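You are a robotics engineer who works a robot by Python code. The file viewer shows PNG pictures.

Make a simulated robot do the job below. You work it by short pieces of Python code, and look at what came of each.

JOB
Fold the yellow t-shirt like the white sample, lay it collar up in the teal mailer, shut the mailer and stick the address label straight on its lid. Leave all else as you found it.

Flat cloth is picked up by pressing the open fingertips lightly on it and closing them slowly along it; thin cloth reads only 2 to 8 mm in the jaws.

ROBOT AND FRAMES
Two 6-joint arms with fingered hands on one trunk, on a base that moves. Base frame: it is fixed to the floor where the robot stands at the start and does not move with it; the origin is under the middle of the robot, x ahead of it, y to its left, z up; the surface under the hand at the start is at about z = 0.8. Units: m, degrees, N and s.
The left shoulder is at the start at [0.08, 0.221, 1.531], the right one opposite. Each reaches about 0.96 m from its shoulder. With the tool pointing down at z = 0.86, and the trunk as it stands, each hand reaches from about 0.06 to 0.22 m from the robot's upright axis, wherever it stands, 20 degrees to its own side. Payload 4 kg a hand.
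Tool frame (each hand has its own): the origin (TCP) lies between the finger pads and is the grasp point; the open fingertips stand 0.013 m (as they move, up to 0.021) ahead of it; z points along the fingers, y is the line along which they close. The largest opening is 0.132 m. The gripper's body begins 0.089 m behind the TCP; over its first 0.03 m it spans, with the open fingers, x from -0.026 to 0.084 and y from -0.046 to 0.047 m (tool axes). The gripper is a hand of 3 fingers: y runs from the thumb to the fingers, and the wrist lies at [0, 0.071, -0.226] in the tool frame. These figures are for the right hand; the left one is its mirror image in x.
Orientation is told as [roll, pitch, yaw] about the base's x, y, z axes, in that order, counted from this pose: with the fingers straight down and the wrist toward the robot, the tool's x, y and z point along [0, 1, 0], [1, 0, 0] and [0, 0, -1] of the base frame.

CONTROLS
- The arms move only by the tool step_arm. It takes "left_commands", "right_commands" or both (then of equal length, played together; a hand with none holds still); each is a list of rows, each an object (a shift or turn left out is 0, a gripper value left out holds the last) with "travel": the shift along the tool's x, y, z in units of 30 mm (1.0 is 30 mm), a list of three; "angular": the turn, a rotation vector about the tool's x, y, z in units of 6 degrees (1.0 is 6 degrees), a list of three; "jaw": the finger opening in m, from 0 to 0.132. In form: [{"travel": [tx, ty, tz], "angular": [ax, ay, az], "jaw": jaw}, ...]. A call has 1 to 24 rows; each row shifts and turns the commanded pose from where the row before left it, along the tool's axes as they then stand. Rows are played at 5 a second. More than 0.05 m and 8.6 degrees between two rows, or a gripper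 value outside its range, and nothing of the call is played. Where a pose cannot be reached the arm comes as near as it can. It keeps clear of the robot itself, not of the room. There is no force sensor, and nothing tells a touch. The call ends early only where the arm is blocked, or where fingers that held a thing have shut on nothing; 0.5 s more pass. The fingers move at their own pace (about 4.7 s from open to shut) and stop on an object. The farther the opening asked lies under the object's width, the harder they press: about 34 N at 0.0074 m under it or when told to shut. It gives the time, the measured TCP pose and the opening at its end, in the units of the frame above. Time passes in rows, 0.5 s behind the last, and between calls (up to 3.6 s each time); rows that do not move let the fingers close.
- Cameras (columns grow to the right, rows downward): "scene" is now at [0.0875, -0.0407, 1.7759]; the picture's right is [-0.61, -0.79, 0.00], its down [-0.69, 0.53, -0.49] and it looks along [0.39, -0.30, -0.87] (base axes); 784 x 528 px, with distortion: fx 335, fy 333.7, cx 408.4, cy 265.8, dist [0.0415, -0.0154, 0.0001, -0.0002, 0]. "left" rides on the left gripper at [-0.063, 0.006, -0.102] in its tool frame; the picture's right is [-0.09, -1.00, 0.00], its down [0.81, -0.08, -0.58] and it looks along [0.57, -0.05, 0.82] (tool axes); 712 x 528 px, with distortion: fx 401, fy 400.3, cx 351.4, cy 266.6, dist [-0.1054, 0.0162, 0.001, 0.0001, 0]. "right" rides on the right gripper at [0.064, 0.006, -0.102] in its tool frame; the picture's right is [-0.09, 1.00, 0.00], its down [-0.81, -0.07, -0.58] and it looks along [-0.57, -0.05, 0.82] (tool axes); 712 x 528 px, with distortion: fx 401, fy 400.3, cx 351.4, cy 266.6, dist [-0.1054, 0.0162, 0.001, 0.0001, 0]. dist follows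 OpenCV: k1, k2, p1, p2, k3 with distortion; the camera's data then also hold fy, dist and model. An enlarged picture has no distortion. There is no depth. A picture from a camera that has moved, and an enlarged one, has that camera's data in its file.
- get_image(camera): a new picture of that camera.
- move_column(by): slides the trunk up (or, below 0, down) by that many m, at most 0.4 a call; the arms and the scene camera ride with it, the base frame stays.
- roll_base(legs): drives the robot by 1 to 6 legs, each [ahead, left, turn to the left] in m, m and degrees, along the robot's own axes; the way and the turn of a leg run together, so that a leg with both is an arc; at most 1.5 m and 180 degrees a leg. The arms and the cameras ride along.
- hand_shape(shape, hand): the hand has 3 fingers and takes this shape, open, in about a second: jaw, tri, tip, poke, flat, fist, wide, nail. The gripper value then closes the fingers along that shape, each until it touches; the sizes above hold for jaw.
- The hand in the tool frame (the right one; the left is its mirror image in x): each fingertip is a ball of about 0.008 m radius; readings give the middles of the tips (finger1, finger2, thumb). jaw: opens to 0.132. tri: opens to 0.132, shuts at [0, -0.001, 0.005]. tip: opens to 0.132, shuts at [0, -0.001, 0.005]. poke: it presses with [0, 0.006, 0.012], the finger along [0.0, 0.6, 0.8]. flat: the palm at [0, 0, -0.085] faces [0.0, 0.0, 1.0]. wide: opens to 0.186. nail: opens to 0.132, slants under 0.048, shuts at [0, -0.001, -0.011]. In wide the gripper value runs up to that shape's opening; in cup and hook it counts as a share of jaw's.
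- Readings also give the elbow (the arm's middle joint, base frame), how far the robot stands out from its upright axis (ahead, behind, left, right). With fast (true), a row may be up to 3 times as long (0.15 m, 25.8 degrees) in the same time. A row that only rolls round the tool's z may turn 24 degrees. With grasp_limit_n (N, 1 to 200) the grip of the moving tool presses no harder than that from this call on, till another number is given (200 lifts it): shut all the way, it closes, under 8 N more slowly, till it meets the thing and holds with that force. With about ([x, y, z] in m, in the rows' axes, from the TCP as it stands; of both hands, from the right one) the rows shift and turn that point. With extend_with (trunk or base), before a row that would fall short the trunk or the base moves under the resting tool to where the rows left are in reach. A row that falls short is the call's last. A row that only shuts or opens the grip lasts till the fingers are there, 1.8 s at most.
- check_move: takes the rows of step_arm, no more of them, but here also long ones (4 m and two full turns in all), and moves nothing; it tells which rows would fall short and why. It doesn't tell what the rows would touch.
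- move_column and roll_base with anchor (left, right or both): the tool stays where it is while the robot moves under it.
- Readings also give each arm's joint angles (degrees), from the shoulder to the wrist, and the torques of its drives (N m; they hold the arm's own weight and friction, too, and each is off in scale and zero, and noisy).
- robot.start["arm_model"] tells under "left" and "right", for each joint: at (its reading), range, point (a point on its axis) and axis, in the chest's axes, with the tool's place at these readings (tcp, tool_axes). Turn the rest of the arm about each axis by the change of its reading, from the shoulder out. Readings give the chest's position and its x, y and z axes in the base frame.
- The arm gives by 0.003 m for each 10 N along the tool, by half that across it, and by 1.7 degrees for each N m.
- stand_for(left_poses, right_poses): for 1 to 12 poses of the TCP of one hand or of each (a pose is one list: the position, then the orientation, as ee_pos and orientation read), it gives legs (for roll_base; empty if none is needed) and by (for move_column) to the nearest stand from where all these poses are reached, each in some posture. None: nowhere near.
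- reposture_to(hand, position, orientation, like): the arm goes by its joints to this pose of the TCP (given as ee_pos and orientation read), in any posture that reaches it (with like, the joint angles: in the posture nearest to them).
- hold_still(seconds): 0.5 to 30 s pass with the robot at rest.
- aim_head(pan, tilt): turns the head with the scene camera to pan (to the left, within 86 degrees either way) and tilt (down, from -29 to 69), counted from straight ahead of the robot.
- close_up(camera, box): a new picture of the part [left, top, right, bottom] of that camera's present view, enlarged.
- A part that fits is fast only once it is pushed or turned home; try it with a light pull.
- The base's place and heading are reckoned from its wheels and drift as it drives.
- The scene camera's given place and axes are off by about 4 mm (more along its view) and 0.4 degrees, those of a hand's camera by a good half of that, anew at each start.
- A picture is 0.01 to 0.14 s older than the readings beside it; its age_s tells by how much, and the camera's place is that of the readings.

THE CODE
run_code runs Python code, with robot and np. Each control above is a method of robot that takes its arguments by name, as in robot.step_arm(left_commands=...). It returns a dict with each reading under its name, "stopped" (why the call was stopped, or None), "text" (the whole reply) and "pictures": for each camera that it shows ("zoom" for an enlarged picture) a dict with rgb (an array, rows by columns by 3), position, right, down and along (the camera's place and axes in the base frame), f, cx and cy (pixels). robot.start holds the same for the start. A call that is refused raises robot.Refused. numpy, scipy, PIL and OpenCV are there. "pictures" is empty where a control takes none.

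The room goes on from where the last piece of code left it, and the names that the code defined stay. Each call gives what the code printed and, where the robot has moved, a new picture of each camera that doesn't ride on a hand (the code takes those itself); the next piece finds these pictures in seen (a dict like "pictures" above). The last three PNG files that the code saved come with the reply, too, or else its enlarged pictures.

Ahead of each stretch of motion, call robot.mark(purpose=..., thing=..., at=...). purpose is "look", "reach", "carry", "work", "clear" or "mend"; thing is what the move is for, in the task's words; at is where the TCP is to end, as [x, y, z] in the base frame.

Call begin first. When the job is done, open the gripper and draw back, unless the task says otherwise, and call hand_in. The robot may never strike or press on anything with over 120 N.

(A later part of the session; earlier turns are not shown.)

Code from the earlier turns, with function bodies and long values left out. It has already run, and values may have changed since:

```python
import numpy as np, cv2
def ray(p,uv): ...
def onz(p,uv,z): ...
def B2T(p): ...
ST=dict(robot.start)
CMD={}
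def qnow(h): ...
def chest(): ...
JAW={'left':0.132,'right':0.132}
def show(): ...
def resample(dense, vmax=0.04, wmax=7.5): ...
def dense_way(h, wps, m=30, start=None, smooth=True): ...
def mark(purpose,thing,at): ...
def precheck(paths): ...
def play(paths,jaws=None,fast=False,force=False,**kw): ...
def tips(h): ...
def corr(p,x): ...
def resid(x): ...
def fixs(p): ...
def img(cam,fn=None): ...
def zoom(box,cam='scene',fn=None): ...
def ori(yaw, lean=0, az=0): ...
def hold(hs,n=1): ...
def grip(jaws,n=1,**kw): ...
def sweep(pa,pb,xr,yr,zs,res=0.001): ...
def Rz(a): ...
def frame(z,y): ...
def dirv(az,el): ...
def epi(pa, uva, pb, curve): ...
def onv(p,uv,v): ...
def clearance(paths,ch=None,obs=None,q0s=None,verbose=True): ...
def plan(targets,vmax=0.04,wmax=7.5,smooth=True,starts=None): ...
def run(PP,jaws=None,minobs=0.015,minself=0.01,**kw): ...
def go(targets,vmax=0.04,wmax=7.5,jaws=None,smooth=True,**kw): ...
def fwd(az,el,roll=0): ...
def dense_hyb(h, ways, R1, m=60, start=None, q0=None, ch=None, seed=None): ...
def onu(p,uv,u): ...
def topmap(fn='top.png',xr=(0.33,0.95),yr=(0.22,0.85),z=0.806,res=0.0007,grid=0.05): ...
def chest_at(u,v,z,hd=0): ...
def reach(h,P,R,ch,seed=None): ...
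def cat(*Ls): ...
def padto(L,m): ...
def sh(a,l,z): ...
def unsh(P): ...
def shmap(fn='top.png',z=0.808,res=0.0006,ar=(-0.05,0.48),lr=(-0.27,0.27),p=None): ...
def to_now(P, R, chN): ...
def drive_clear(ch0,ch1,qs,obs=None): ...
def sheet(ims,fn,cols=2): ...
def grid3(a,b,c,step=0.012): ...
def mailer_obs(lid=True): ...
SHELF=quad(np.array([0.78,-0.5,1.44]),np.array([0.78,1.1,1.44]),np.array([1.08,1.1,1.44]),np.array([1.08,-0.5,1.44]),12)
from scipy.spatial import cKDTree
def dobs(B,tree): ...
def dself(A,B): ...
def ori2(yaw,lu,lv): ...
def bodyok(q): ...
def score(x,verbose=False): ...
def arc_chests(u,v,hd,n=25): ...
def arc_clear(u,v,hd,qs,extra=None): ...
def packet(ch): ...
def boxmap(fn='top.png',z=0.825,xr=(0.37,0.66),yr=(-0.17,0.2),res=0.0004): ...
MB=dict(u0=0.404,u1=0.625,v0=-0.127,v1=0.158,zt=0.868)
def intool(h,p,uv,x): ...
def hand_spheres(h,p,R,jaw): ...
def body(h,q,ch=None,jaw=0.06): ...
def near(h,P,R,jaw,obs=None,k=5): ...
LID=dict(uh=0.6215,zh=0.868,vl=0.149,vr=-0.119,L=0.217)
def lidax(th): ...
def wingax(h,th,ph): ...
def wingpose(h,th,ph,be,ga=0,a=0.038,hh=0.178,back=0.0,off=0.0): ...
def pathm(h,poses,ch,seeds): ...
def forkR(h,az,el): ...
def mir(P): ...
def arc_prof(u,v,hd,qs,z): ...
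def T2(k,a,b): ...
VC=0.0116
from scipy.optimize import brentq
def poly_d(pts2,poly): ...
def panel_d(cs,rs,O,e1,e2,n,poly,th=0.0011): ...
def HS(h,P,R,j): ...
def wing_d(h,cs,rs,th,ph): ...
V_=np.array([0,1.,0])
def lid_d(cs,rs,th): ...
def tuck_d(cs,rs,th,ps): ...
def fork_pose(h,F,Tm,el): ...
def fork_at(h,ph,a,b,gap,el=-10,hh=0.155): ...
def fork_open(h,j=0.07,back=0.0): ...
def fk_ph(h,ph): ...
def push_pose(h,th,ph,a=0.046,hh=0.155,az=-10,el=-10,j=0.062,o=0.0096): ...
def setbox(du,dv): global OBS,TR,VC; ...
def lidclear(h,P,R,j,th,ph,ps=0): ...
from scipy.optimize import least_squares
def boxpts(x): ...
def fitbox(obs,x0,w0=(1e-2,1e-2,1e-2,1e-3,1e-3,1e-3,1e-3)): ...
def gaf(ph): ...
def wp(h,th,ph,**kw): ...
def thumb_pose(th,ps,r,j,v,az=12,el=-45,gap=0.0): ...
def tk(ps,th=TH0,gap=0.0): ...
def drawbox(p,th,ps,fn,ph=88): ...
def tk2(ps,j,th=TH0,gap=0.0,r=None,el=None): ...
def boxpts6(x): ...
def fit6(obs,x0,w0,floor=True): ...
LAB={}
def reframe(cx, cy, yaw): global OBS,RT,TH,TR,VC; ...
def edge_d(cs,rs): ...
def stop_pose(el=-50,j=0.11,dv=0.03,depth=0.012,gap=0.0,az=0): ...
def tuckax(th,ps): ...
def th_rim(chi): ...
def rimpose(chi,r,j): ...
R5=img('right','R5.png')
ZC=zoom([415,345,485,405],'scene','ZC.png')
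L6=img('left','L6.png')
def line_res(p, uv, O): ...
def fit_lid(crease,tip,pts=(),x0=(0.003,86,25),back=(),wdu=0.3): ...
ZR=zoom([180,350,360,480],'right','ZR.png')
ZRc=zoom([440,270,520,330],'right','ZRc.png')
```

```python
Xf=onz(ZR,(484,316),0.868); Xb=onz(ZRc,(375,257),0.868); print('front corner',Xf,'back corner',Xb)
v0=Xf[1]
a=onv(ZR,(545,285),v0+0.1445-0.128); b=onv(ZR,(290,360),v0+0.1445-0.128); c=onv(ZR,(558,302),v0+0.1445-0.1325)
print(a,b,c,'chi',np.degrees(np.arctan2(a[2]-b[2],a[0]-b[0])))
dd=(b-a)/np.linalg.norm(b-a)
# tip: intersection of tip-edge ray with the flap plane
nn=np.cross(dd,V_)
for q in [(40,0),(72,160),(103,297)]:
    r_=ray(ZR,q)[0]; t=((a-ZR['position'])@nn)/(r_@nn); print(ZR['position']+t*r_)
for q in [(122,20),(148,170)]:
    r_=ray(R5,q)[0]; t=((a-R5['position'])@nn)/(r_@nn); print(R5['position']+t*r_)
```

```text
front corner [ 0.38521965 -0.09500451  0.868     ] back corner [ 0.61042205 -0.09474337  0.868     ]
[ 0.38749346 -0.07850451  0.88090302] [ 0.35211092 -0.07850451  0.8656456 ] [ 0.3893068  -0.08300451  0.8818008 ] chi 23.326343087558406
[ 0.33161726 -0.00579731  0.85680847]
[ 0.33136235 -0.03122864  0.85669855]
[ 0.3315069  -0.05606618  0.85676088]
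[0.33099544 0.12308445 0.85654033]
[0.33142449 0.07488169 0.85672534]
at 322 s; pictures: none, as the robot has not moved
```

```python
setbox(0.002,0)
JE=0.02; RE=fwd(3,-44)
def edge_pose(cu,cz,up=0.009,R=RE,j=JE):
    tip=np.array([0,0.008+j/2,0.005]); dip=np.array([0,0.023+0.45*j,-0.0125]); l=R@(dip-tip); l/=np.linalg.norm(l)
    nrm=np.array([l[2],0,-l[0]]); nrm/=np.linalg.norm(nrm)
    return np.array([cu,VC,cz])-0.0088*nrm-up*l-R@tip,R
Pe,_=edge_pose(0.323,0.861)
PP=plan({'right':[(np.array([0.30,VC+0.004,0.925]),RE),(np.array([0.286,VC+0.002,0.88]),RE),(Pe,RE)]},vmax=0.014)
print(Pe,len(PP['right']))
js=np.maximum(0.08-0.0056*np.arange(1,len(PP['right'])+1),JE)
print([ (round(float(j),3),float(lidclear('right',P,R,j,86,88,26)[1])) for (P,R),j in zip(PP['right'],js)])
mark('reach','front flap of the teal mailer',Pe)
run(PP,jaws={'right':JE},minobs=0.01)
show(); print(tips('right'))
R5=img('right','R5.png'); ZR=zoom([290,120,530,330],'right','ZR.png')
```

```text
[0.2993417  0.05393032 0.84147615] 13
[(0.074, 0.0228), (0.069, 0.0274), (0.063, 0.0334), (0.058, 0.0412), (0.052, 0.0496), (0.046, 0.0539), (0.041, 0.0517), (0.035, 0.0431), (0.03, 0.0313), (0.024, 0.021), (0.02, 0.0136), (0.02, 0.0098), (0.02, 0.007)]
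right n 13 margin 18.9 ikerr 0.0000 qend [-48.  -6.  91.  -5. -82.  51.] maxdq 4.0
clear obs 0.039 @12  self 0.022 @4
left [0.6156 0.0855 0.8727] [-39.9  -3.   86.5] gap 0.1099 q [-12.1  29.1  44.8  52.4 -47.4  49.4] err [0.1 0.7 0.2]
right [0.2992 0.0548 0.8407] [  0.1 -46.2   3. ] gap 0.0194 q [-48.2  -6.2  91.5  -4.9 -81.2  51.1] err [-0.1  0.8 -0.8]
t 324.9 chest [-0.113 -0.009  1.491] stopped None
[[0.31456188 0.06757861 0.85045607]
 [0.31595825 0.04301859 0.85007436]
 [0.28941889 0.05394283 0.82450929]]
at 325 s; pictures: scene, R5.png, ZR.png
```

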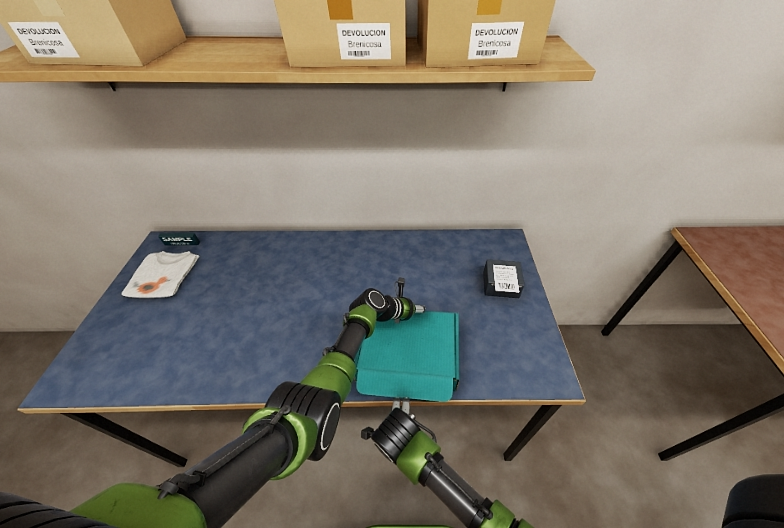

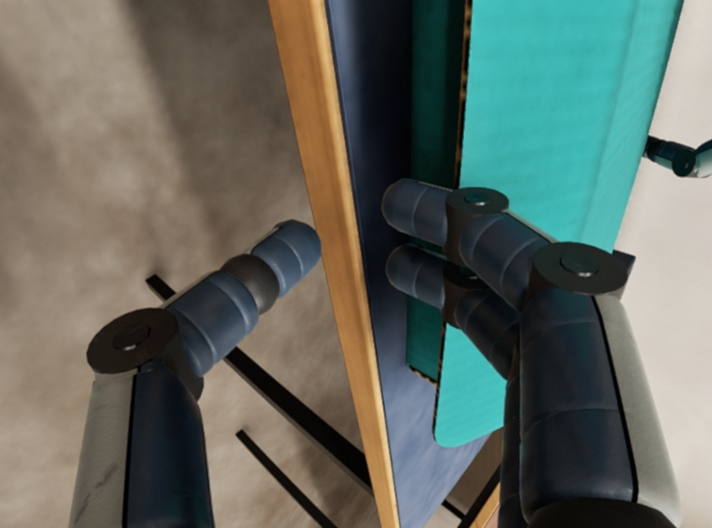

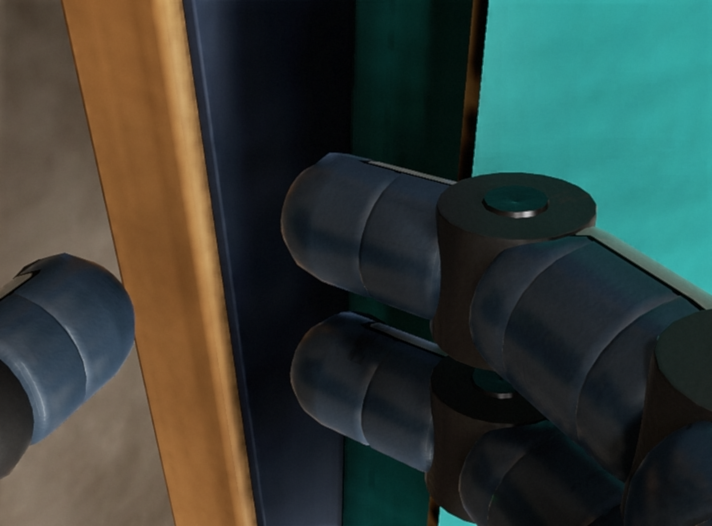

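```python
def isect(A,dA,B,dB):
    t=np.linalg.solve(np.c_[dA,-dB],B-A); return A+t[0]*dA
camprev=(np.array([0.3619,0.0604,0.9289])+fwd(9.8,-44.9)@np.array([0.064,0.006,-0.102]))[[0,2]]
for q in [(478,40),(471,150)]:
    d=ray(ZR,q)[0][[0,2]]; print('tip',isect(ZR['position'][[0,2]],d,camprev,np.array([0.3313,0.8567])-camprev), 'dir',d/np.linalg.norm(d))
d=ray(R5,(615,120))[0][[0,2]]; print('crease',isect(R5['position'][[0,2]],d,camprev,np.array([0.3865,0.8864])-camprev))
print('wall foot',onz(R5,(411,100),0.8025),onz(R5,(407,365),0.8025),'table edge',onz(R5,(335,100),0.8025))
```

```text
tip [0.33146406 0.85618527] dir [ 0.87046996 -0.49222154]
tip [0.33128829 0.85673675] dir [ 0.87208932 -0.48934672]
crease [0.38821695 0.88441118]
wall foot [0.37978531 0.08068223 0.8025    ] [ 0.38189836 -0.08870541  0.8025    ] table edge [0.33323584 0.08814207 0.8025    ]
at 325 s; pictures: none, as the robot has not moved
```

```python
pts=[(0.327,0.856),(0.332,0.856),(0.337,0.857),(0.342,0.860),(0.347,0.865),(0.353,0.872),(0.359,0.879),(0.365,0.886),(0.370,0.891),(0.373,0.894)]
path=[edge_pose(*p) for p in pts]
mark('work','front flap of the teal mailer',path[-1][0])
run({'right':path},minobs=0.004)
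show(); print(ST['right_joint torques'],tips('right'))
R5=img('right','R5.png'); ZR=zoom([290,120,530,330],'right','ZR.png'); ZB=zoom([330,272,485,412],'scene','ZB.png')
```

```text
right n 10 margin 28.5 ikerr 0.0000 qend [-41.  -2.  92.  -4. -86.  44.] maxdq 1.1
clear obs 0.016 @9  self 0.022 @9
left [0.6169 0.0859 0.873 ] [-40.   -3.   86.7] gap 0.1096 q [-12.1  29.2  44.5  52.5 -47.1  49.3] err [1.4 1.1 0.5]
right [0.3478 0.0548 0.8736] [  0.1 -46.3   3. ] gap 0.0194 q [-42.1  -2.2  93.   -4.4 -86.1  44.5] err [-1.6  0.9 -0.9]
t 327.5 chest [-0.113 -0.009  1.491] stopped None
[0.97, 10.75, 0.6, 4.25, -0.66, 1.01, 0.28] [[0.36633135 0.06772294 0.88359901]
 [0.36585221 0.04406443 0.88261144]
 [0.33798427 0.05401554 0.85739213]]
at 327 s; pictures: scene, R5.png, ZR.png, ZB.png
```

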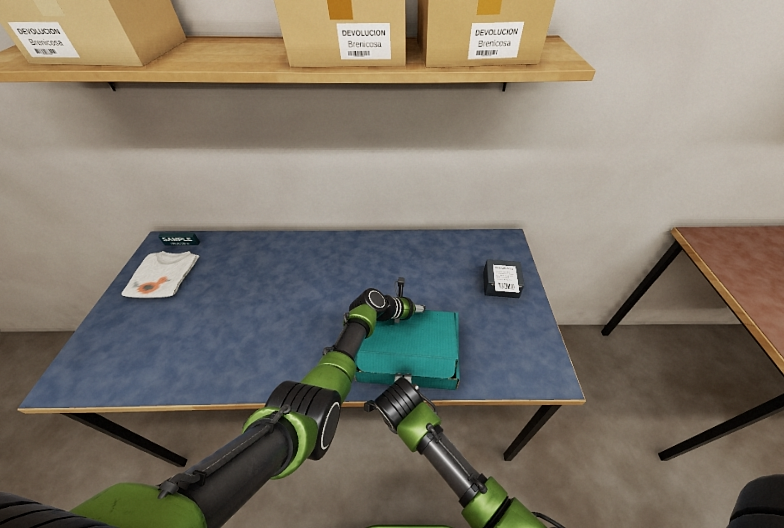

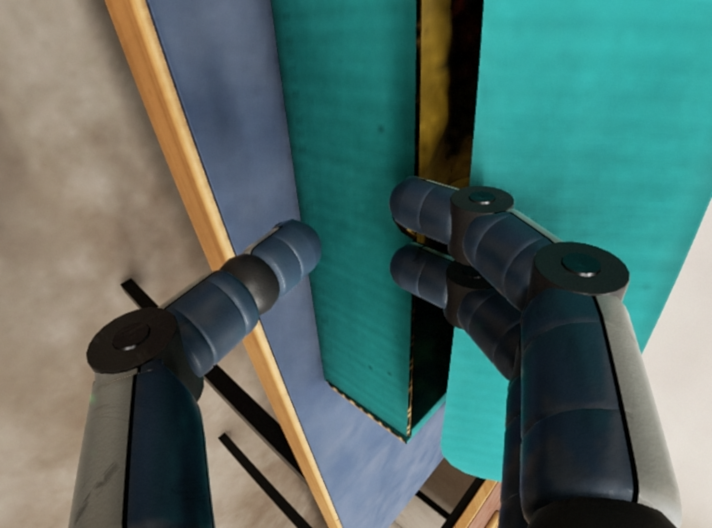

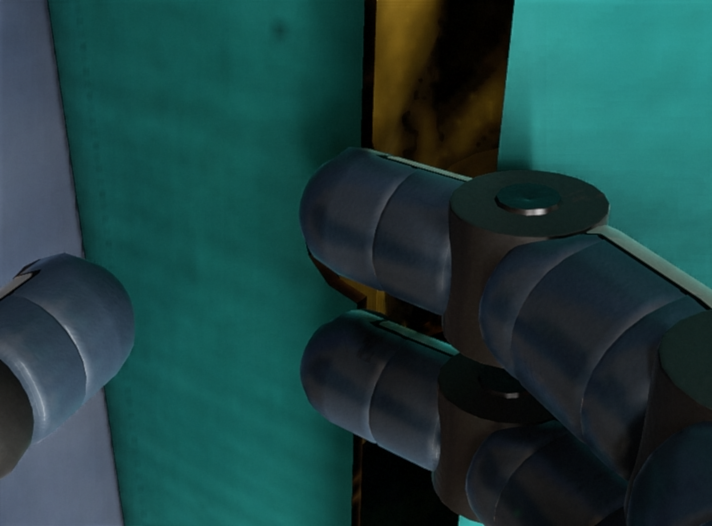

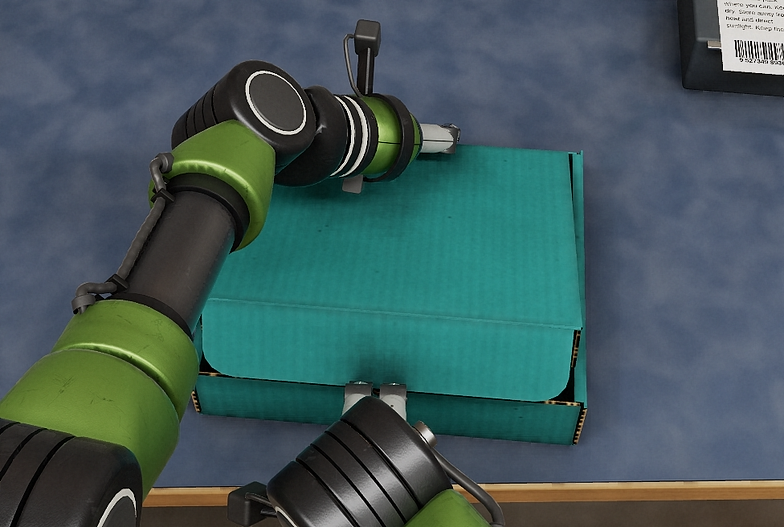

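```python
sq=[(0.378,0.896,0.025),(0.385,0.898,0.030),(0.393,0.899,0.035),(0.401,0.900,0.040),(0.409,0.900,0.045),(0.416,0.900,0.05),(0.420,0.900,0.05),(0.420,0.900,0.05),(0.414,0.900,0.05),(0.402,0.900,0.05),(0.388,0.900,0.05),(0.374,0.900,0.05),(0.360,0.901,0.05),(0.349,0.903,0.05),(0.343,0.905,0.05)]
path=[edge_pose(a,b,j=j) for a,b,j in sq]
for (P,R),s in zip(path[:7],sq): near('right',P,R,s[2],k=1)
mark('work','front flap of the teal mailer',path[6][0])
JAW_old=JAW['right']; JAW['right']=0.05; c=clearance({'right':path}); JAW['right']=JAW_old
if c['obs']>0.003 and c['self']>0.01:
    play({'right':path},jaws={'right':[s[2] for s in sq]})
    show(); print(ST['right_joint torques'],tips('right'))
    R5=img('right','R5.png'); ZB=zoom([330,272,485,412],'scene','ZB.png'); ZC=zoom([420,340,475,395],'scene','ZC.png')
```

```text
(np.float64(0.0138), [-0.012, 0.02, 0.005], 0.0082, [0.384, 0.043, 0.868])
(np.float64(0.0124), [-0.012, 0.023, 0.005], 0.0082, [0.384, 0.043, 0.868])
(np.float64(0.0126), [0.012, 0.025, 0.005], 0.0082, [0.384, 0.067, 0.868])
(np.float64(0.0153), [0.012, 0.028, 0.005], 0.0082, [0.384, 0.067, 0.868])
(np.float64(0.0167), [-0.0, -0.03, 0.004], 0.009, [0.384, 0.055, 0.841])
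(np.float64(0.0127), [0.0, -0.033, 0.004], 0.009, [0.384, 0.055, 0.841])
(np.float64(0.0087), [0.0, -0.033, 0.004], 0.009, [0.384, 0.055, 0.841])
right n 15 margin 28.0 ikerr 0.0000 qend [-46.  -6.  97.  -4. -87.  49.] maxdq 1.7
clear obs 0.009 @6  self 0.022 @1
left [0.6155 0.0856 0.8725] [-39.9  -2.9  86.5] gap 0.1102 q [-12.1  29.1  44.8  52.5 -47.4  49.3] err [ 0.   0.9 -0. ]
right [0.3094 0.0532 0.8734] [  0.1 -46.2   3. ] gap 0.0484 q [-46.7  -6.1  97.   -4.7 -86.6  49.1] err [-0.1 -0.2 -0.9]
t 331.0 chest [-0.113 -0.009  1.491] stopped None
[0.37, 6.51, 0.85, 4.35, -0.05, 0.45, 0.12] [[0.33511377 0.06666375 0.8939826 ]
 [0.33697306 0.0440313  0.89361503]
 [0.28872966 0.05231533 0.84587826]]
at 331 s; pictures: scene, R5.png, ZB.png, ZC.png
```

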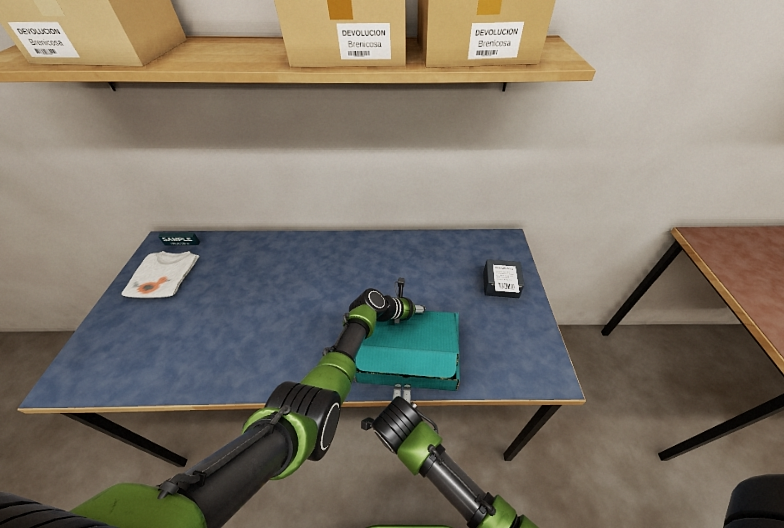

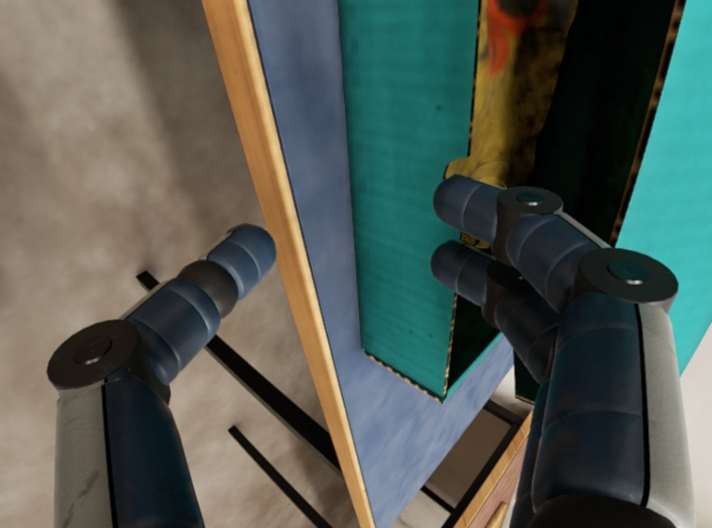

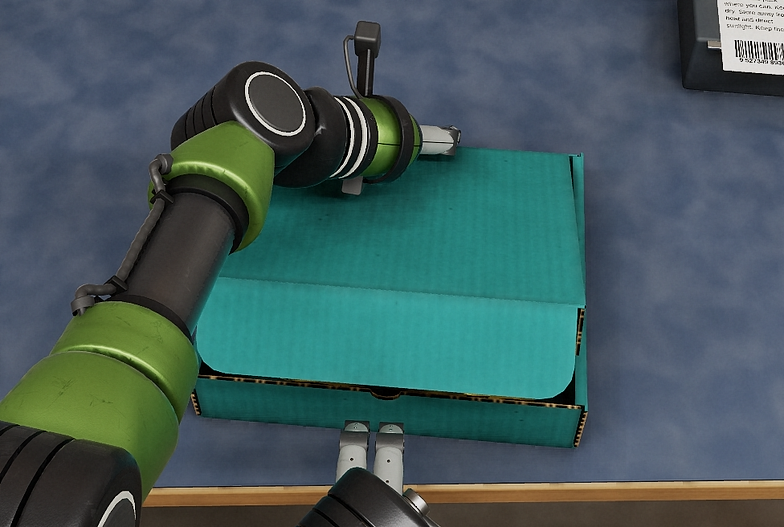

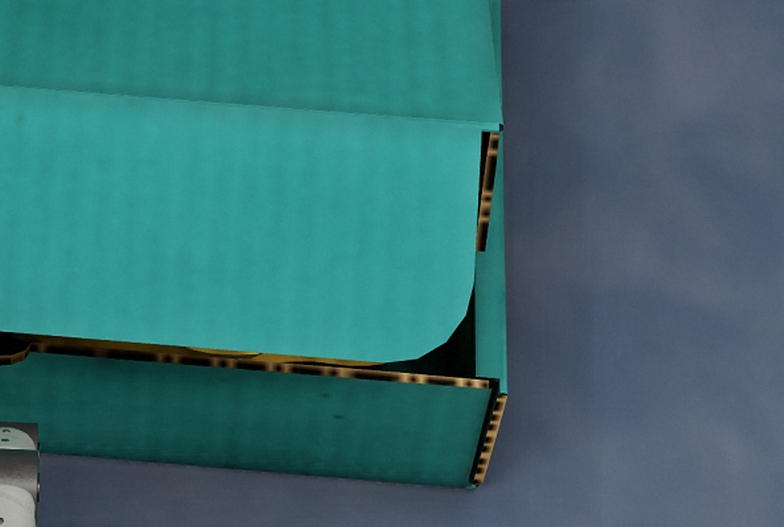

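```python
xl=fit_lid([(ZC,(100,93)),(ZC,(400,117))],[(R5,(675,20)),(R5,(640,160)),(ZC,(100,340)),(ZC,(370,362))],[(ZC,'Rlid',(501,128)),(ZC,'Rfront',(507,396)),(R5,'Rfront',(444,402))],x0=(0,63,60),wdu=0.1)
print('wall',onz(R5,(476,60),0.868),onz(R5,(452,330),0.868),'foot',onz(R5,(345,100),0.8025),onz(R5,(360,340),0.8025))
```

```text
du 0.0028 th 63.0 ps 60.4 crease [0.4126 0.966 ] tip [0.3617 0.9324] [-0.5 -1.1  0.5 -0.2  1.1  0.3 -0.1  0.9 -1.5  0.3]
wall [0.38548684 0.09757295 0.868     ] [ 0.38708446 -0.03617383  0.868     ] foot [0.38059931 0.07788611 0.8025    ] [ 0.38110729 -0.07925648  0.8025    ]
at 331 s; pictures: none, as the robot has not moved
```

```python
setbox(0.002,0)
def corner(th,ps,r,el=-45,gap=0.0,fgap=0.0,az=6):
    def f(j):
        P,R,o=thumb_pose(th,ps,r,j,VC,az=az,el=el,gap=gap); cs,rs=HS('right',P,R,j); eh,en=lidax(th)
        return ((cs[5:27]-np.array([LID['uh'],0,LID['zh']]))@(-en)-rs[5:27]-0.0011).min()-fgap
    j=brentq(f,0.005,0.12); P,R,o=thumb_pose(th,ps,r,j,VC,az=az,el=el,gap=gap); return P,R,j
seqc=[(63,60,0.044,0.008,0.03),(63,60,0.044,0.0,0.025),(63.5,68,0.043,0,0.018),(64,77,0.042,0,0.011),(64.5,86,0.041,0,0.006),(65,95,0.039,0,0.002),(66,103,0.037,0,0),(68,108,0.035,0,0),(70,109,0.034,0,0)]
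for s in seqc+[(73,108,0.033,0,0),(76,106,0.032,0,0),(78,104,0.031,0,0)]:
    P,R,j=corner(s[0],s[1],s[2],gap=s[3],fgap=s[4]); O,d,n=tuckax(s[0],s[1]); eh,en=lidax(s[0]); Ft=P+R@np.array([0,0.008+j/2,0.005]); Tt=P+R@np.array([0,-0.008-j/2,0.004])
    print(s,np.round(P,4),'jaw %.4f'%j,"r' %.3f"%((O-Ft)@eh),'tip',np.round((O+0.061*d)[[0,2]],3),'thumb',np.round(Tt[[0,2]],3))
```

```text
(63, 60, 0.044, 0.008, 0.03) [0.3884 0.0571 0.9852] jaw 0.0574 r' -0.014 tip [0.361 0.933] thumb [0.365 0.956]
(63, 60, 0.044, 0.0, 0.025) [0.3924 0.0571 0.9781] jaw 0.0563 r' -0.007 tip [0.361 0.933] thumb [0.37 0.95]
(63.5, 68, 0.043, 0, 0.018) [0.3937 0.0569 0.9696] jaw 0.0522 r' -0.002 tip [0.365 0.924] thumb [0.373 0.943]
(64, 77, 0.042, 0, 0.011) [0.396  0.0568 0.9611] jaw 0.0476 r' 0.003 tip [0.372 0.915] thumb [0.376 0.936]
(64.5, 86, 0.041, 0, 0.006) [0.3993 0.0566 0.9538] jaw 0.0440 r' 0.009 tip [0.379 0.908] thumb [0.381 0.93 ]
(65, 95, 0.039, 0, 0.002) [0.403  0.0565 0.948 ] jaw 0.0393 r' 0.014 tip [0.388 0.902] thumb [0.386 0.926]
(66, 103, 0.037, 0, 0) [0.4062 0.0563 0.9424] jaw 0.0358 r' 0.019 tip [0.395 0.896] thumb [0.391 0.921]
(68, 108, 0.035, 0, 0) [0.4072 0.0563 0.9352] jaw 0.0344 r' 0.022 tip [0.4   0.888] thumb [0.392 0.915]
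(70, 109, 0.034, 0, 0) [0.4062 0.0563 0.9286] jaw 0.0341 r' 0.024 tip [0.4   0.881] thumb [0.391 0.908]
(73, 108, 0.033, 0, 0) [0.4039 0.0563 0.9187] jaw 0.0343 r' 0.026 tip [0.399 0.87 ] thumb [0.389 0.898]
(76, 106, 0.032, 0, 0) [0.4016 0.0563 0.9089] jaw 0.0347 r' 0.027 tip [0.397 0.859] thumb [0.387 0.888]
(78, 104, 0.031, 0, 0) [0.3999 0.0563 0.9025] jaw 0.0346 r' 0.027 tip [0.395 0.852] thumb [0.385 0.882]
at 331 s; pictures: none, as the robot has not moved
```

```python
cp=[corner(s[0],s[1],s[2],gap=s[3],fgap=s[4]) for s in seqc]
PP=plan({'right':[(np.array([0.312,VC+0.001,0.955]),fwd(4,-44)),(np.array([0.355,VC+0.002,0.995]),cp[0][1]),(cp[0][0],cp[0][1])]},vmax=0.022)
print([float(lidclear('right',P,R,0.057,63,88,60)[1]) for P,R in PP['right']])
path=PP['right']+[(p[0],p[1]) for p in cp[1:]]
js=[0.057]*len(PP['right'])+[0.057,0.052,0.048,0.044,0.039,0.035,0.035,0.035]
mark('work','front flap of the teal mailer',path[-1][0])
run({'right':path},jaws={'right':js},minobs=0.01)
show(); print(ST['right_joint torques'],tips('right'))
R5=img('right','R5.png'); ZB=zoom([330,272,485,412],'scene','ZB.png'); ZC=zoom([420,340,475,395],'scene','ZC.png')
```

```text
[0.0163, 0.014, 0.015, 0.0292, 0.0443, 0.0491, 0.0396, 0.0285, 0.0159, 0.0072]
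right n 18 margin 8.0 ikerr 0.0000 qend [-35.   5.  95.  -3. -95.  34.] maxdq 3.5
clear obs 0.025 @17  self -0.006 @6
Traceback (most recent call last):
  File "code212", line 7, in <module>
    run({'right':path},jaws={'right':js},minobs=0.01)
    ~~~^^^^^^^^^^^^^^^^^^^^^^^^^^^^^^^^^^^^^^^^^^^^^^
  File "code43", line 20, in run
    if c['obs']<minobs or c['self']<minself: raise RuntimeError('too close')
                                             ^^^^^^^^^^^^^^^^^^^^^^^^^^^^^^^
RuntimeError: too close
at 331 s; pictures: none, as the robot has not moved
```

```python
DV=np.array([0,-0.022,0])
PP=plan({'right':[(np.array([0.312,VC-0.022,0.955]),fwd(6,-44)),(np.array([0.355,VC-0.028,0.992]),cp[0][1]),(cp[0][0]+DV,cp[0][1])]},vmax=0.022)
path=PP['right']+[(p[0]+DV,p[1]) for p in cp[1:]]
js=[0.057]*len(PP['right'])+[0.057,0.052,0.048,0.044,0.039,0.035,0.035,0.035]
c=clearance({'right':path})
if c['self']>0.01:
    mark('work','front flap of the teal mailer',path[-1][0])
    run({'right':path},jaws={'right':js},minobs=0.01)
    show(); print(ST['right_joint torques'],tips('right'))
    R5=img('right','R5.png'); ZB=zoom([330,272,485,412],'scene','ZB.png'); ZC=zoom([420,340,475,395],'scene','ZC.png')
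```

```text
right n 18 margin 8.3 ikerr 0.0000 qend [-33.   2.  97.  -3. -95.  32.] maxdq 4.0
clear obs 0.025 @17  self 0.021 @6
right n 18 margin 8.3 ikerr 0.0000 qend [-33.   2.  97.  -3. -95.  32.] maxdq 4.0
clear obs 0.025 @17  self 0.021 @6
left [0.6165 0.0857 0.873 ] [-40.   -2.9  86.8] gap 0.1108 q [-12.1  29.2  44.6  52.5 -47.   49.4] err [1.  1.  0.5]
right [0.4045 0.0349 0.9285] [ -0.2 -44.9   6.4] gap 0.038 q [-33.    2.   97.9  -2.8 -95.7  31.8] err [-1.8  0.6 -0.1]
t 335.2 chest [-0.113 -0.009  1.491] stopped None
[2.09, 11.76, 0.92, 3.46, -0.91, 1.27, 0.31] [[0.42339867 0.04925124 0.94257642]
 [0.42662065 0.02505767 0.94235293]
 [0.38652798 0.0326389  0.90470252]]
at 335 s; pictures: scene, R5.png, ZB.png, ZC.png
```

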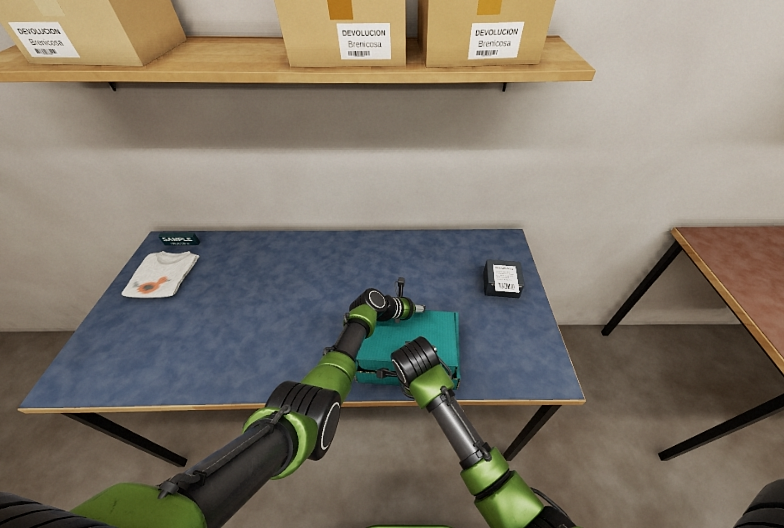

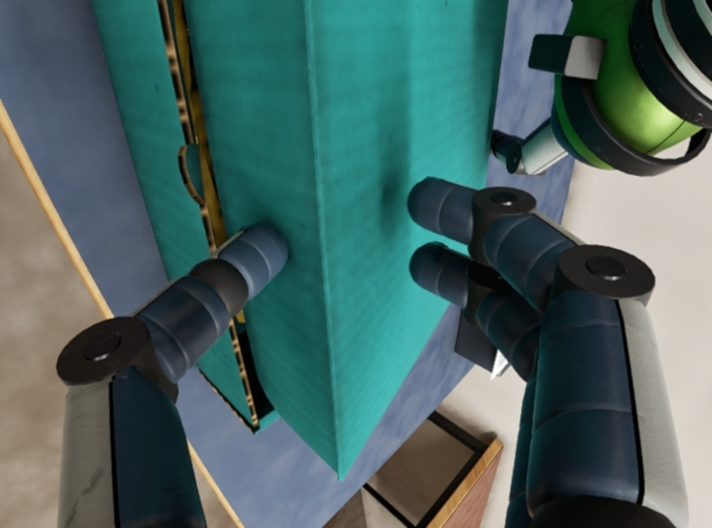

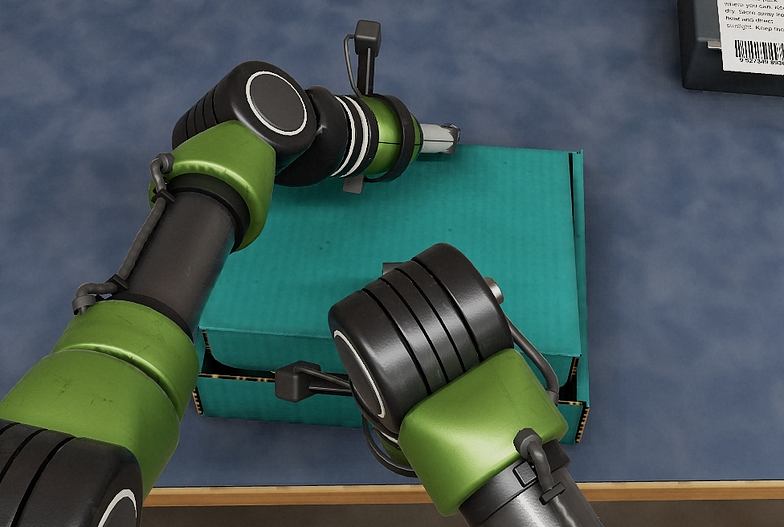

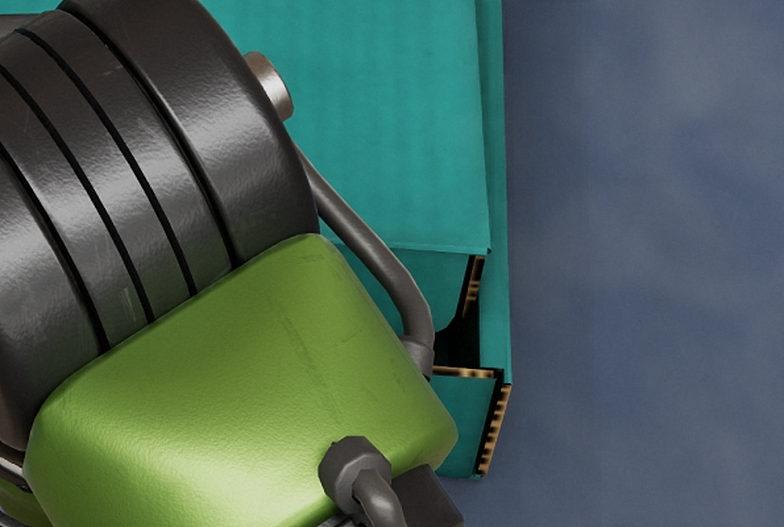

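```python
xl=fit_lid([(ZC,(400,247)),(R5,(312,60)),(R5,(325,250)),(R5,(337,450))],[(R5,(187,20)),(R5,(213,180)),(R5,(252,360)),(ZB,(255,370))],[(ZC,'Rlid',(490,253)),(ZC,'Rfront',(511,385)),(R5,'Rfront',(255,432)),(R5,'Rlid',(341,479))],x0=(0,71,100),wdu=0.1)
print('wall inner',onz(R5,(172,20),0.868),onz(R5,(190,130),0.868),onz(R5,(244,370),0.868))
```

```text
du 0.0034 th 75.3 ps 102.2 crease [0.3989 0.923 ] tip [0.3962 0.8621] [ 0.3  0.8 -0.1 -0.5  0.   0.2 -1.7  1.4  0.5  0.4 -0.7 -0.8  0.3]
wall inner [0.38855818 0.09805659 0.868     ] [0.3881251  0.06423716 0.868     ] [ 0.39006116 -0.04906295  0.868     ]
at 335 s; pictures: none, as the robot has not moved
```

```python
def fpose(u,z,j,el=-45,v=None,az=6):
    R=fwd(az,el); return np.array([u,VC-0.02 if v is None else v,z])-R@np.array([0,0.008+j/2,0.005]),R
Pc_,Rc_=CMD['right']; print(Pc_+Rc_@np.array([0,0.008+0.035/2,0.005]))
sq=[(0.4270,0.940,0.035,-45),(0.4262,0.933,0.035,-45),(0.425,0.926,0.035,-45),(0.4235,0.922,0.035,-45),(0.418,0.920,0.035,-46),(0.412,0.917,0.040,-47),(0.409,0.910,0.045,-48),(0.408,0.901,0.05,-49),(0.408,0.893,0.05,-50),(0.408,0.886,0.05,-50),(0.408,0.8815,0.05,-50),(0.408,0.8795,0.05,-50)]
path=[fpose(u,z,j,el,v=VC-0.0178) for u,z,j,el in sq]
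for (P,R),s in zip(path,sq):
    cs,rs=HS('right',P,R,s[2]); X=cs[27:]; print(np.round(P,3),'thumb-rim %.4f'%(np.hypot(X[:,0]-0.3865,np.maximum(X[:,2]-0.868,0))-rs[27:]).min())
mark('work','lid of the teal mailer',path[-1][0])
JAW['right']=0.05; c=clearance({'right':path}); JAW['right']=0.035
if c['self']>0.01:
    play({'right':path},jaws={'right':[s[2] for s in sq]})
    show(); print(ST['right_joint torques'],tips('right'))
    R5=img('right','R5.png'); ZB=zoom([330,272,485,412],'scene','ZB.png'); ZC=zoom([420,345,475,400],'scene','ZC.png')
```

```text
[0.42769239 0.03652252 0.94306354]
[0.406 0.035 0.926] thumb-rim 0.0279
[0.405 0.035 0.919] thumb-rim 0.0208
[0.404 0.035 0.912] thumb-rim 0.0137
[0.402 0.035 0.908] thumb-rim 0.0096
[0.396 0.035 0.906] thumb-rim 0.0092
[0.388 0.034 0.902] thumb-rim 0.0107
[0.383 0.034 0.893] thumb-rim 0.0143
[0.38  0.034 0.883] thumb-rim 0.0197
[0.38  0.034 0.876] thumb-rim 0.0204
[0.38  0.034 0.869] thumb-rim 0.0204
[0.38  0.034 0.864] thumb-rim 0.0204
[0.38  0.034 0.862] thumb-rim 0.0204
right n 12 margin 20.1 ikerr 0.0000 qend [-33.   2.  88.   0. -90.  33.] maxdq 1.6
clear obs 0.005 @3  self 0.046 @6
left [0.6153 0.0855 0.8725] [-39.9  -2.8  86.5] gap 0.1111 q [-12.1  29.1  44.8  52.6 -47.4  49.3] err [-0.1  0.8 -0. ]
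right [0.3797 0.0347 0.8624] [  0.  -40.1   6.1] gap 0.0508 q [-33.8   1.5  88.8  -0.1 -90.1  33.1] err [0.1 0.8 0.3]
t 338.2 chest [-0.113 -0.009  1.491] stopped None
[0.87, 8.21, 0.95, 2.53, -0.02, 0.3, 0.16] [[0.40765648 0.04898056 0.8802582 ]
 [0.41001773 0.0259008  0.88069299]
 [0.35697563 0.03209943 0.83775009]]
at 338 s; pictures: scene, R5.png, ZB.png, ZC.png
```

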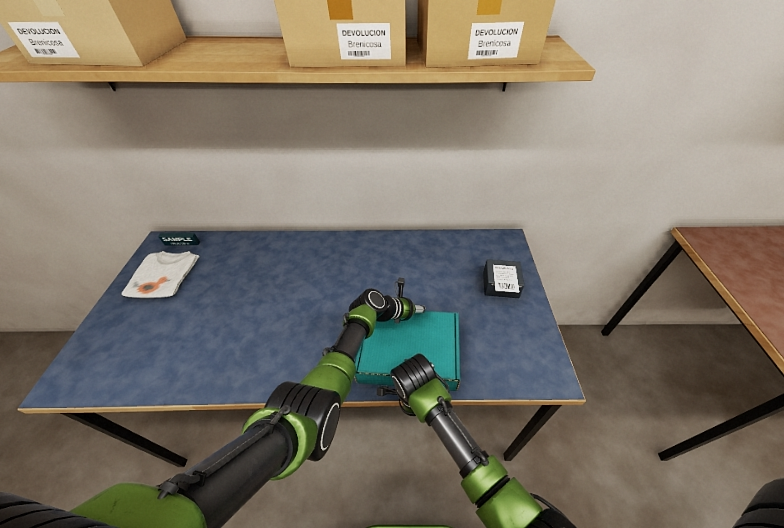

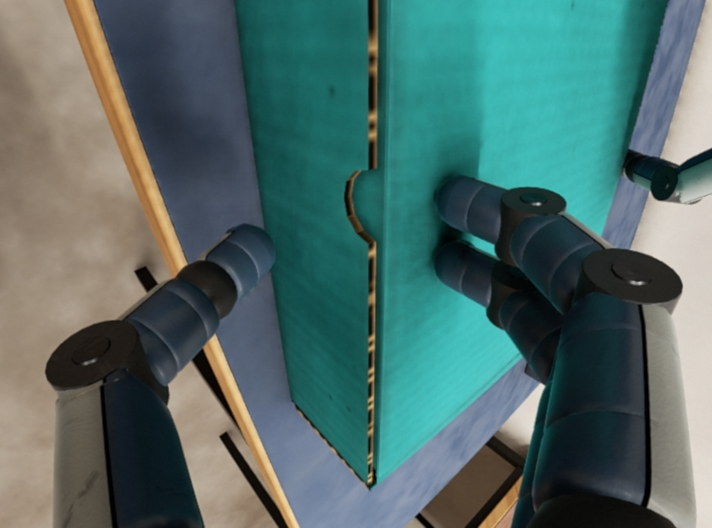

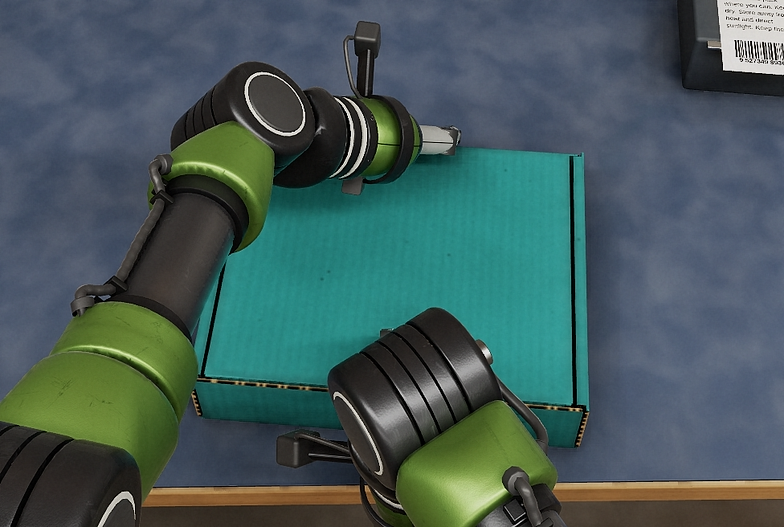

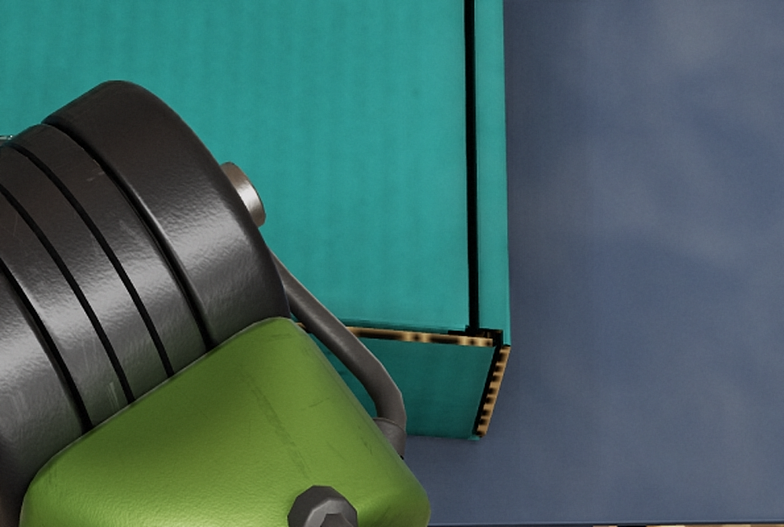

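```python
path=[fpose(0.408,z,0.05,-50,v=VC-0.0178) for z in (0.8775,0.8755,0.8745)]
mark('work','lid of the teal mailer',path[-1][0])
play({'right':path})
show(); print(ST['right_joint torques'],tips('right'))
ZR=zoom([310,130,470,290],'right','ZR.png'); ZC=zoom([420,345,475,400],'scene','ZC.png')
```

```text
left [0.6152 0.0855 0.8723] [-39.9  -2.9  86.5] gap 0.1099 q [-12.1  29.   44.8  52.5 -47.3  49.3] err [-0.2  0.8 -0.2]
right [0.3794 0.0344 0.8576] [  0.1 -40.2   6.1] gap 0.0499 q [-33.8   1.5  88.1  -0.1 -89.2  33. ] err [-0.2  0.5  0.5]
t 339.4 chest [-0.113 -0.009  1.491] stopped None
[1.07, 7.54, 1.14, 2.23, 0.03, 0.15, 0.29] [[0.40648157 0.04981409 0.87466305]
 [0.40864319 0.02510234 0.87538195]
 [0.3567235  0.03182248 0.83290989]]
at 339 s; pictures: scene, ZR.png, ZC.png
```

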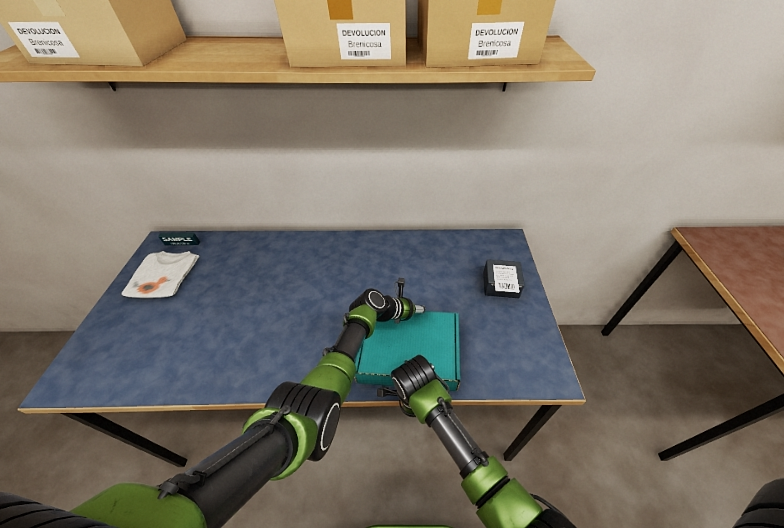

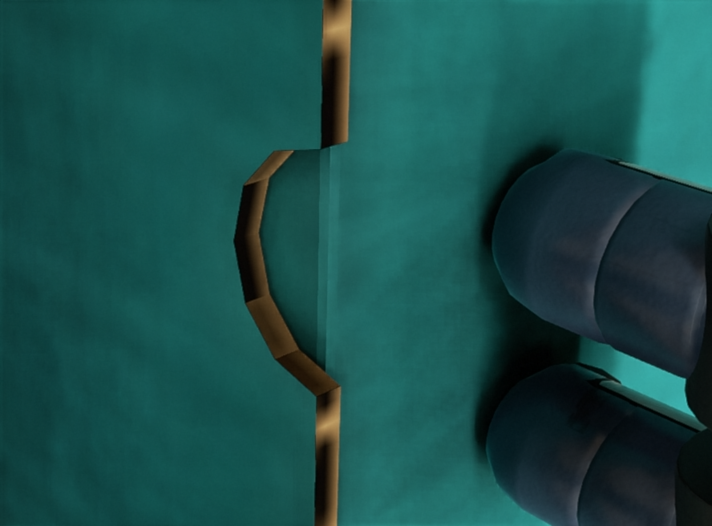

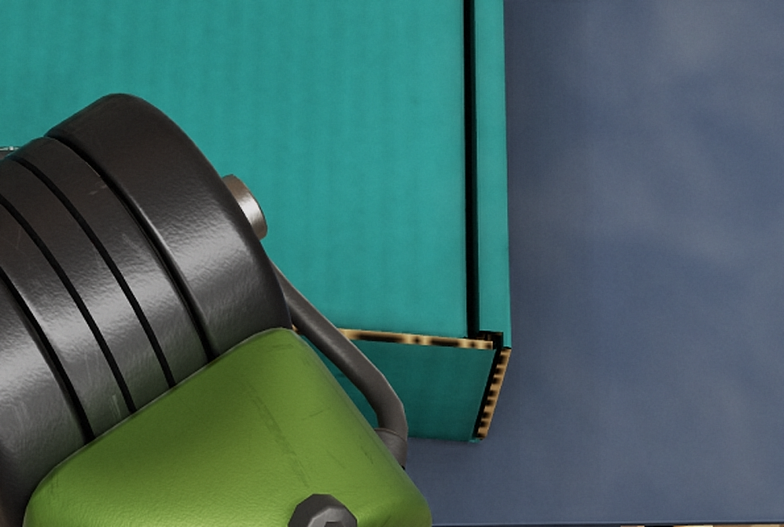

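```python
LT={k:B2T(v) for k,v in LAB.items()}
for k in LT: print(k,np.round(LT[k],4))
nearC=(LT['near L']+LT['near R'])/2; farC=(LT['far L']+LT['far R'])/2; lax=farC-nearC; LLEN=np.linalg.norm(lax); lax/=LLEN; lyaw=np.degrees(np.arctan2(lax[1],lax[0])); print(nearC,LLEN,lyaw)
RG=fwd(lyaw,-12); PG=nearC+0.011*lax-0.0045*RG[:,2]
Ppre=PG-0.05*RG[:,2]
print(reach('right',PG,RG,chest(),seed=np.array([16,17,64,15,-43,-23.])))
DISP=np.vstack([grid3([LT['bar L'][0],LT['bar L'][1]+0.01,0.871],[LT['bar R'][0],LT['bar R'][1]-0.01,0.871],[LT['bar L'][0]+0.11,LT['bar L'][1]+0.01,0.871]),grid3([LT['bar L'][0]+0.008,LT['bar L'][1]+0.01,0.871],[LT['bar R'][0]+0.008,LT['bar R'][1]-0.01,0.871],[LT['bar L'][0]+0.008,LT['bar L'][1]+0.01,0.81])])
LIDP=grid3([MB['u0'],MB['v0'],0.869],[MB['u0'],MB['v1'],0.869],[MB['u1'],MB['v0'],0.869])
OBS=np.vstack([mailer_obs(lid=False),SHELF,DISP,LIDP]); TR=cKDTree(OBS)
Pr_,Rr_=CMD['right']; Pl_,Rl_=CMD['left']
PW=np.array([0.56,VC+0.115,0.955]); RW=forkR('left',25,-52)
D={'right':dense_way('right',[(Pr_+[-0.006,-0.002,0.02],Rr_),(np.array([0.385,-0.05,0.925]),fwd(5,-38)),(np.array([0.50,-0.215,0.915]),fwd(2,-20)),(Ppre,RG)],m=15),
   'left':dense_way('left',[(Pl_+[0.006,0,0.012],Rl_),(Pl_+[0.003,0.012,0.045],Rl_),(np.array([0.58,VC+0.09,0.95]),forkR('left',18,-51)),(PW,RW)],m=15)}
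PP=resample(D,vmax=0.035,wmax=6); c=clearance({h:PP[h][1:] for h in PP}); print(len(PP['right']),precheck(PP))
print([round(float((HS('right',P,R,0.05)[0][:,2]-HS('right',P,R,0.05)[1]).min()),3) for P,R in PP['right']])
```

```text
far L [ 0.8129 -0.212   0.8727]
far R [ 0.8118 -0.2873  0.8731]
near L [ 0.6986 -0.2113  0.8718]
near R [ 0.699  -0.2874  0.8716]
bar L [ 0.7238 -0.1997  0.8708]
bar R [ 0.7238 -0.2994  0.8709]
foot L [ 0.7315 -0.1912  0.8005]
[ 0.69879274 -0.24930836  0.87170906] 0.11352522429211198 -0.17933575271141233
(array([  8.4101137 ,  38.41454702,  15.42269818,   6.36751547,
       -15.99134195,  -8.34435636]), np.float64(13.422698177013098))
left n 16 margin 26.7 ikerr 0.0000 qend [  3.  23.  68.  53. -88.  42.] maxdq 4.6
right n 16 margin 23.1 ikerr 0.0000 qend [  9.  19.  51.   4. -33.  -5.] maxdq 8.5
clear obs 0.010 @0  self 0.050 @0
17 True
[0.835, 0.85, 0.867, 0.882, 0.887, 0.886, 0.884, 0.882, 0.877, 0.871, 0.865, 0.858, 0.85, 0.841, 0.834, 0.828, 0.825]
at 339 s; pictures: scene
```

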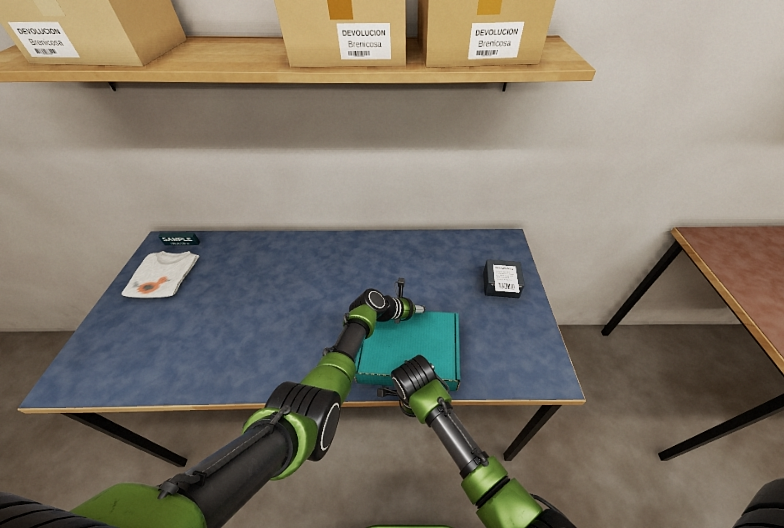

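```python
for el in(-12,-18,-22,-26):
    R=fwd(lyaw,el); P=nearC+0.011*lax-0.0045*R[:,2]; q,m=reach('right',P,R,chest(),seed=np.array([16,17,64,15,-43,-23.])); print(el,np.round(q),round(m))
for el in(-35,-42,-48):
    for u,z in((0.445,0.89),(0.47,0.96)):
        q,m=reach('right',np.array([u,VC,z]),fwd(0,el),chest(),seed=np.array([-25,10,100,0,-100,20.])); print(el,u,z,np.round(q),round(m))
```

```text
-12 [  8.  38.  15.   6. -16.  -8.] 13
-18 [  8.  35.  26.   3. -29.  -5.] 24
-22 [  8.  36.  28.   2. -36.  -4.] 26
-26 [  8.  37.  27.   2. -41.  -4.] 25
-35 0.445 0.89 [-36.   6.  82. -10. -77.  42.] 38
-35 0.47 0.96 [-34.   9.  91.  -9. -88.  38.] 27
-42 0.445 0.89 [-34.   9.  82.  -5. -85.  39.] 30
-42 0.47 0.96 [-32.  12.  89.  -5. -95.  36.] 20
-48 0.445 0.89 [-32.  12.  80.  -1. -90.  37.] 25
-48 0.47 0.96 [ -30.   15.   87.   -1. -101.   35.] 14
at 339 s; pictures: none, as the robot has not moved
```

```python
RG=fwd(lyaw,-18); PG=nearC+0.011*lax-0.0045*RG[:,2]; Ppre=PG-0.045*lax
D['right']=dense_way('right',[(Pr_+[-0.006,-0.002,0.02],Rr_),(np.array([0.385,-0.05,0.925]),fwd(5,-40)),(np.array([0.51,-0.215,0.91]),fwd(2,-25)),(Ppre,RG)],m=15)
PP=resample(D,vmax=0.035,wmax=6); c=clearance({h:PP[h][1:] for h in PP})
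if c['obs']>0.008 and c['self']>0.02:
    mark('reach','address label',PG)
    play(PP,jaws={'left':[0.11,0.11,0.11,0.004],'right':[0.05]*4+[0.03]})
    show()
    R5=img('right','R5.png'); L6=img('left','L6.png'); ZB=zoom([340,272,540,412],'scene','ZB.png')
```

```text
left n 16 margin 26.7 ikerr 0.0000 qend [  3.  23.  68.  53. -88.  42.] maxdq 4.5
right n 16 margin 22.8 ikerr 0.0000 qend [  9.  22.  49.   3. -39.  -5.] maxdq 8.8
clear obs 0.010 @0  self 0.051 @0
left [0.5594 0.1695 0.9548] [-38.1  -0.1  65.1] gap 0.0038 q [  2.7  22.5  69.7  52.7 -88.5  42.9] err [-0.6 -0.2 -0.2]
right [ 0.661  -0.248   0.8723] [  0.7 -72.   -0.7] gap 0.0299 q [  8.6  20.8  51.    2.9 -39.7  -4.7] err [ 0.5  1.2 -0.4]
t 344.2 chest [-0.112 -0.009  1.491] stopped None
at 344 s; pictures: scene, R5.png, L6.png, ZB.png
```

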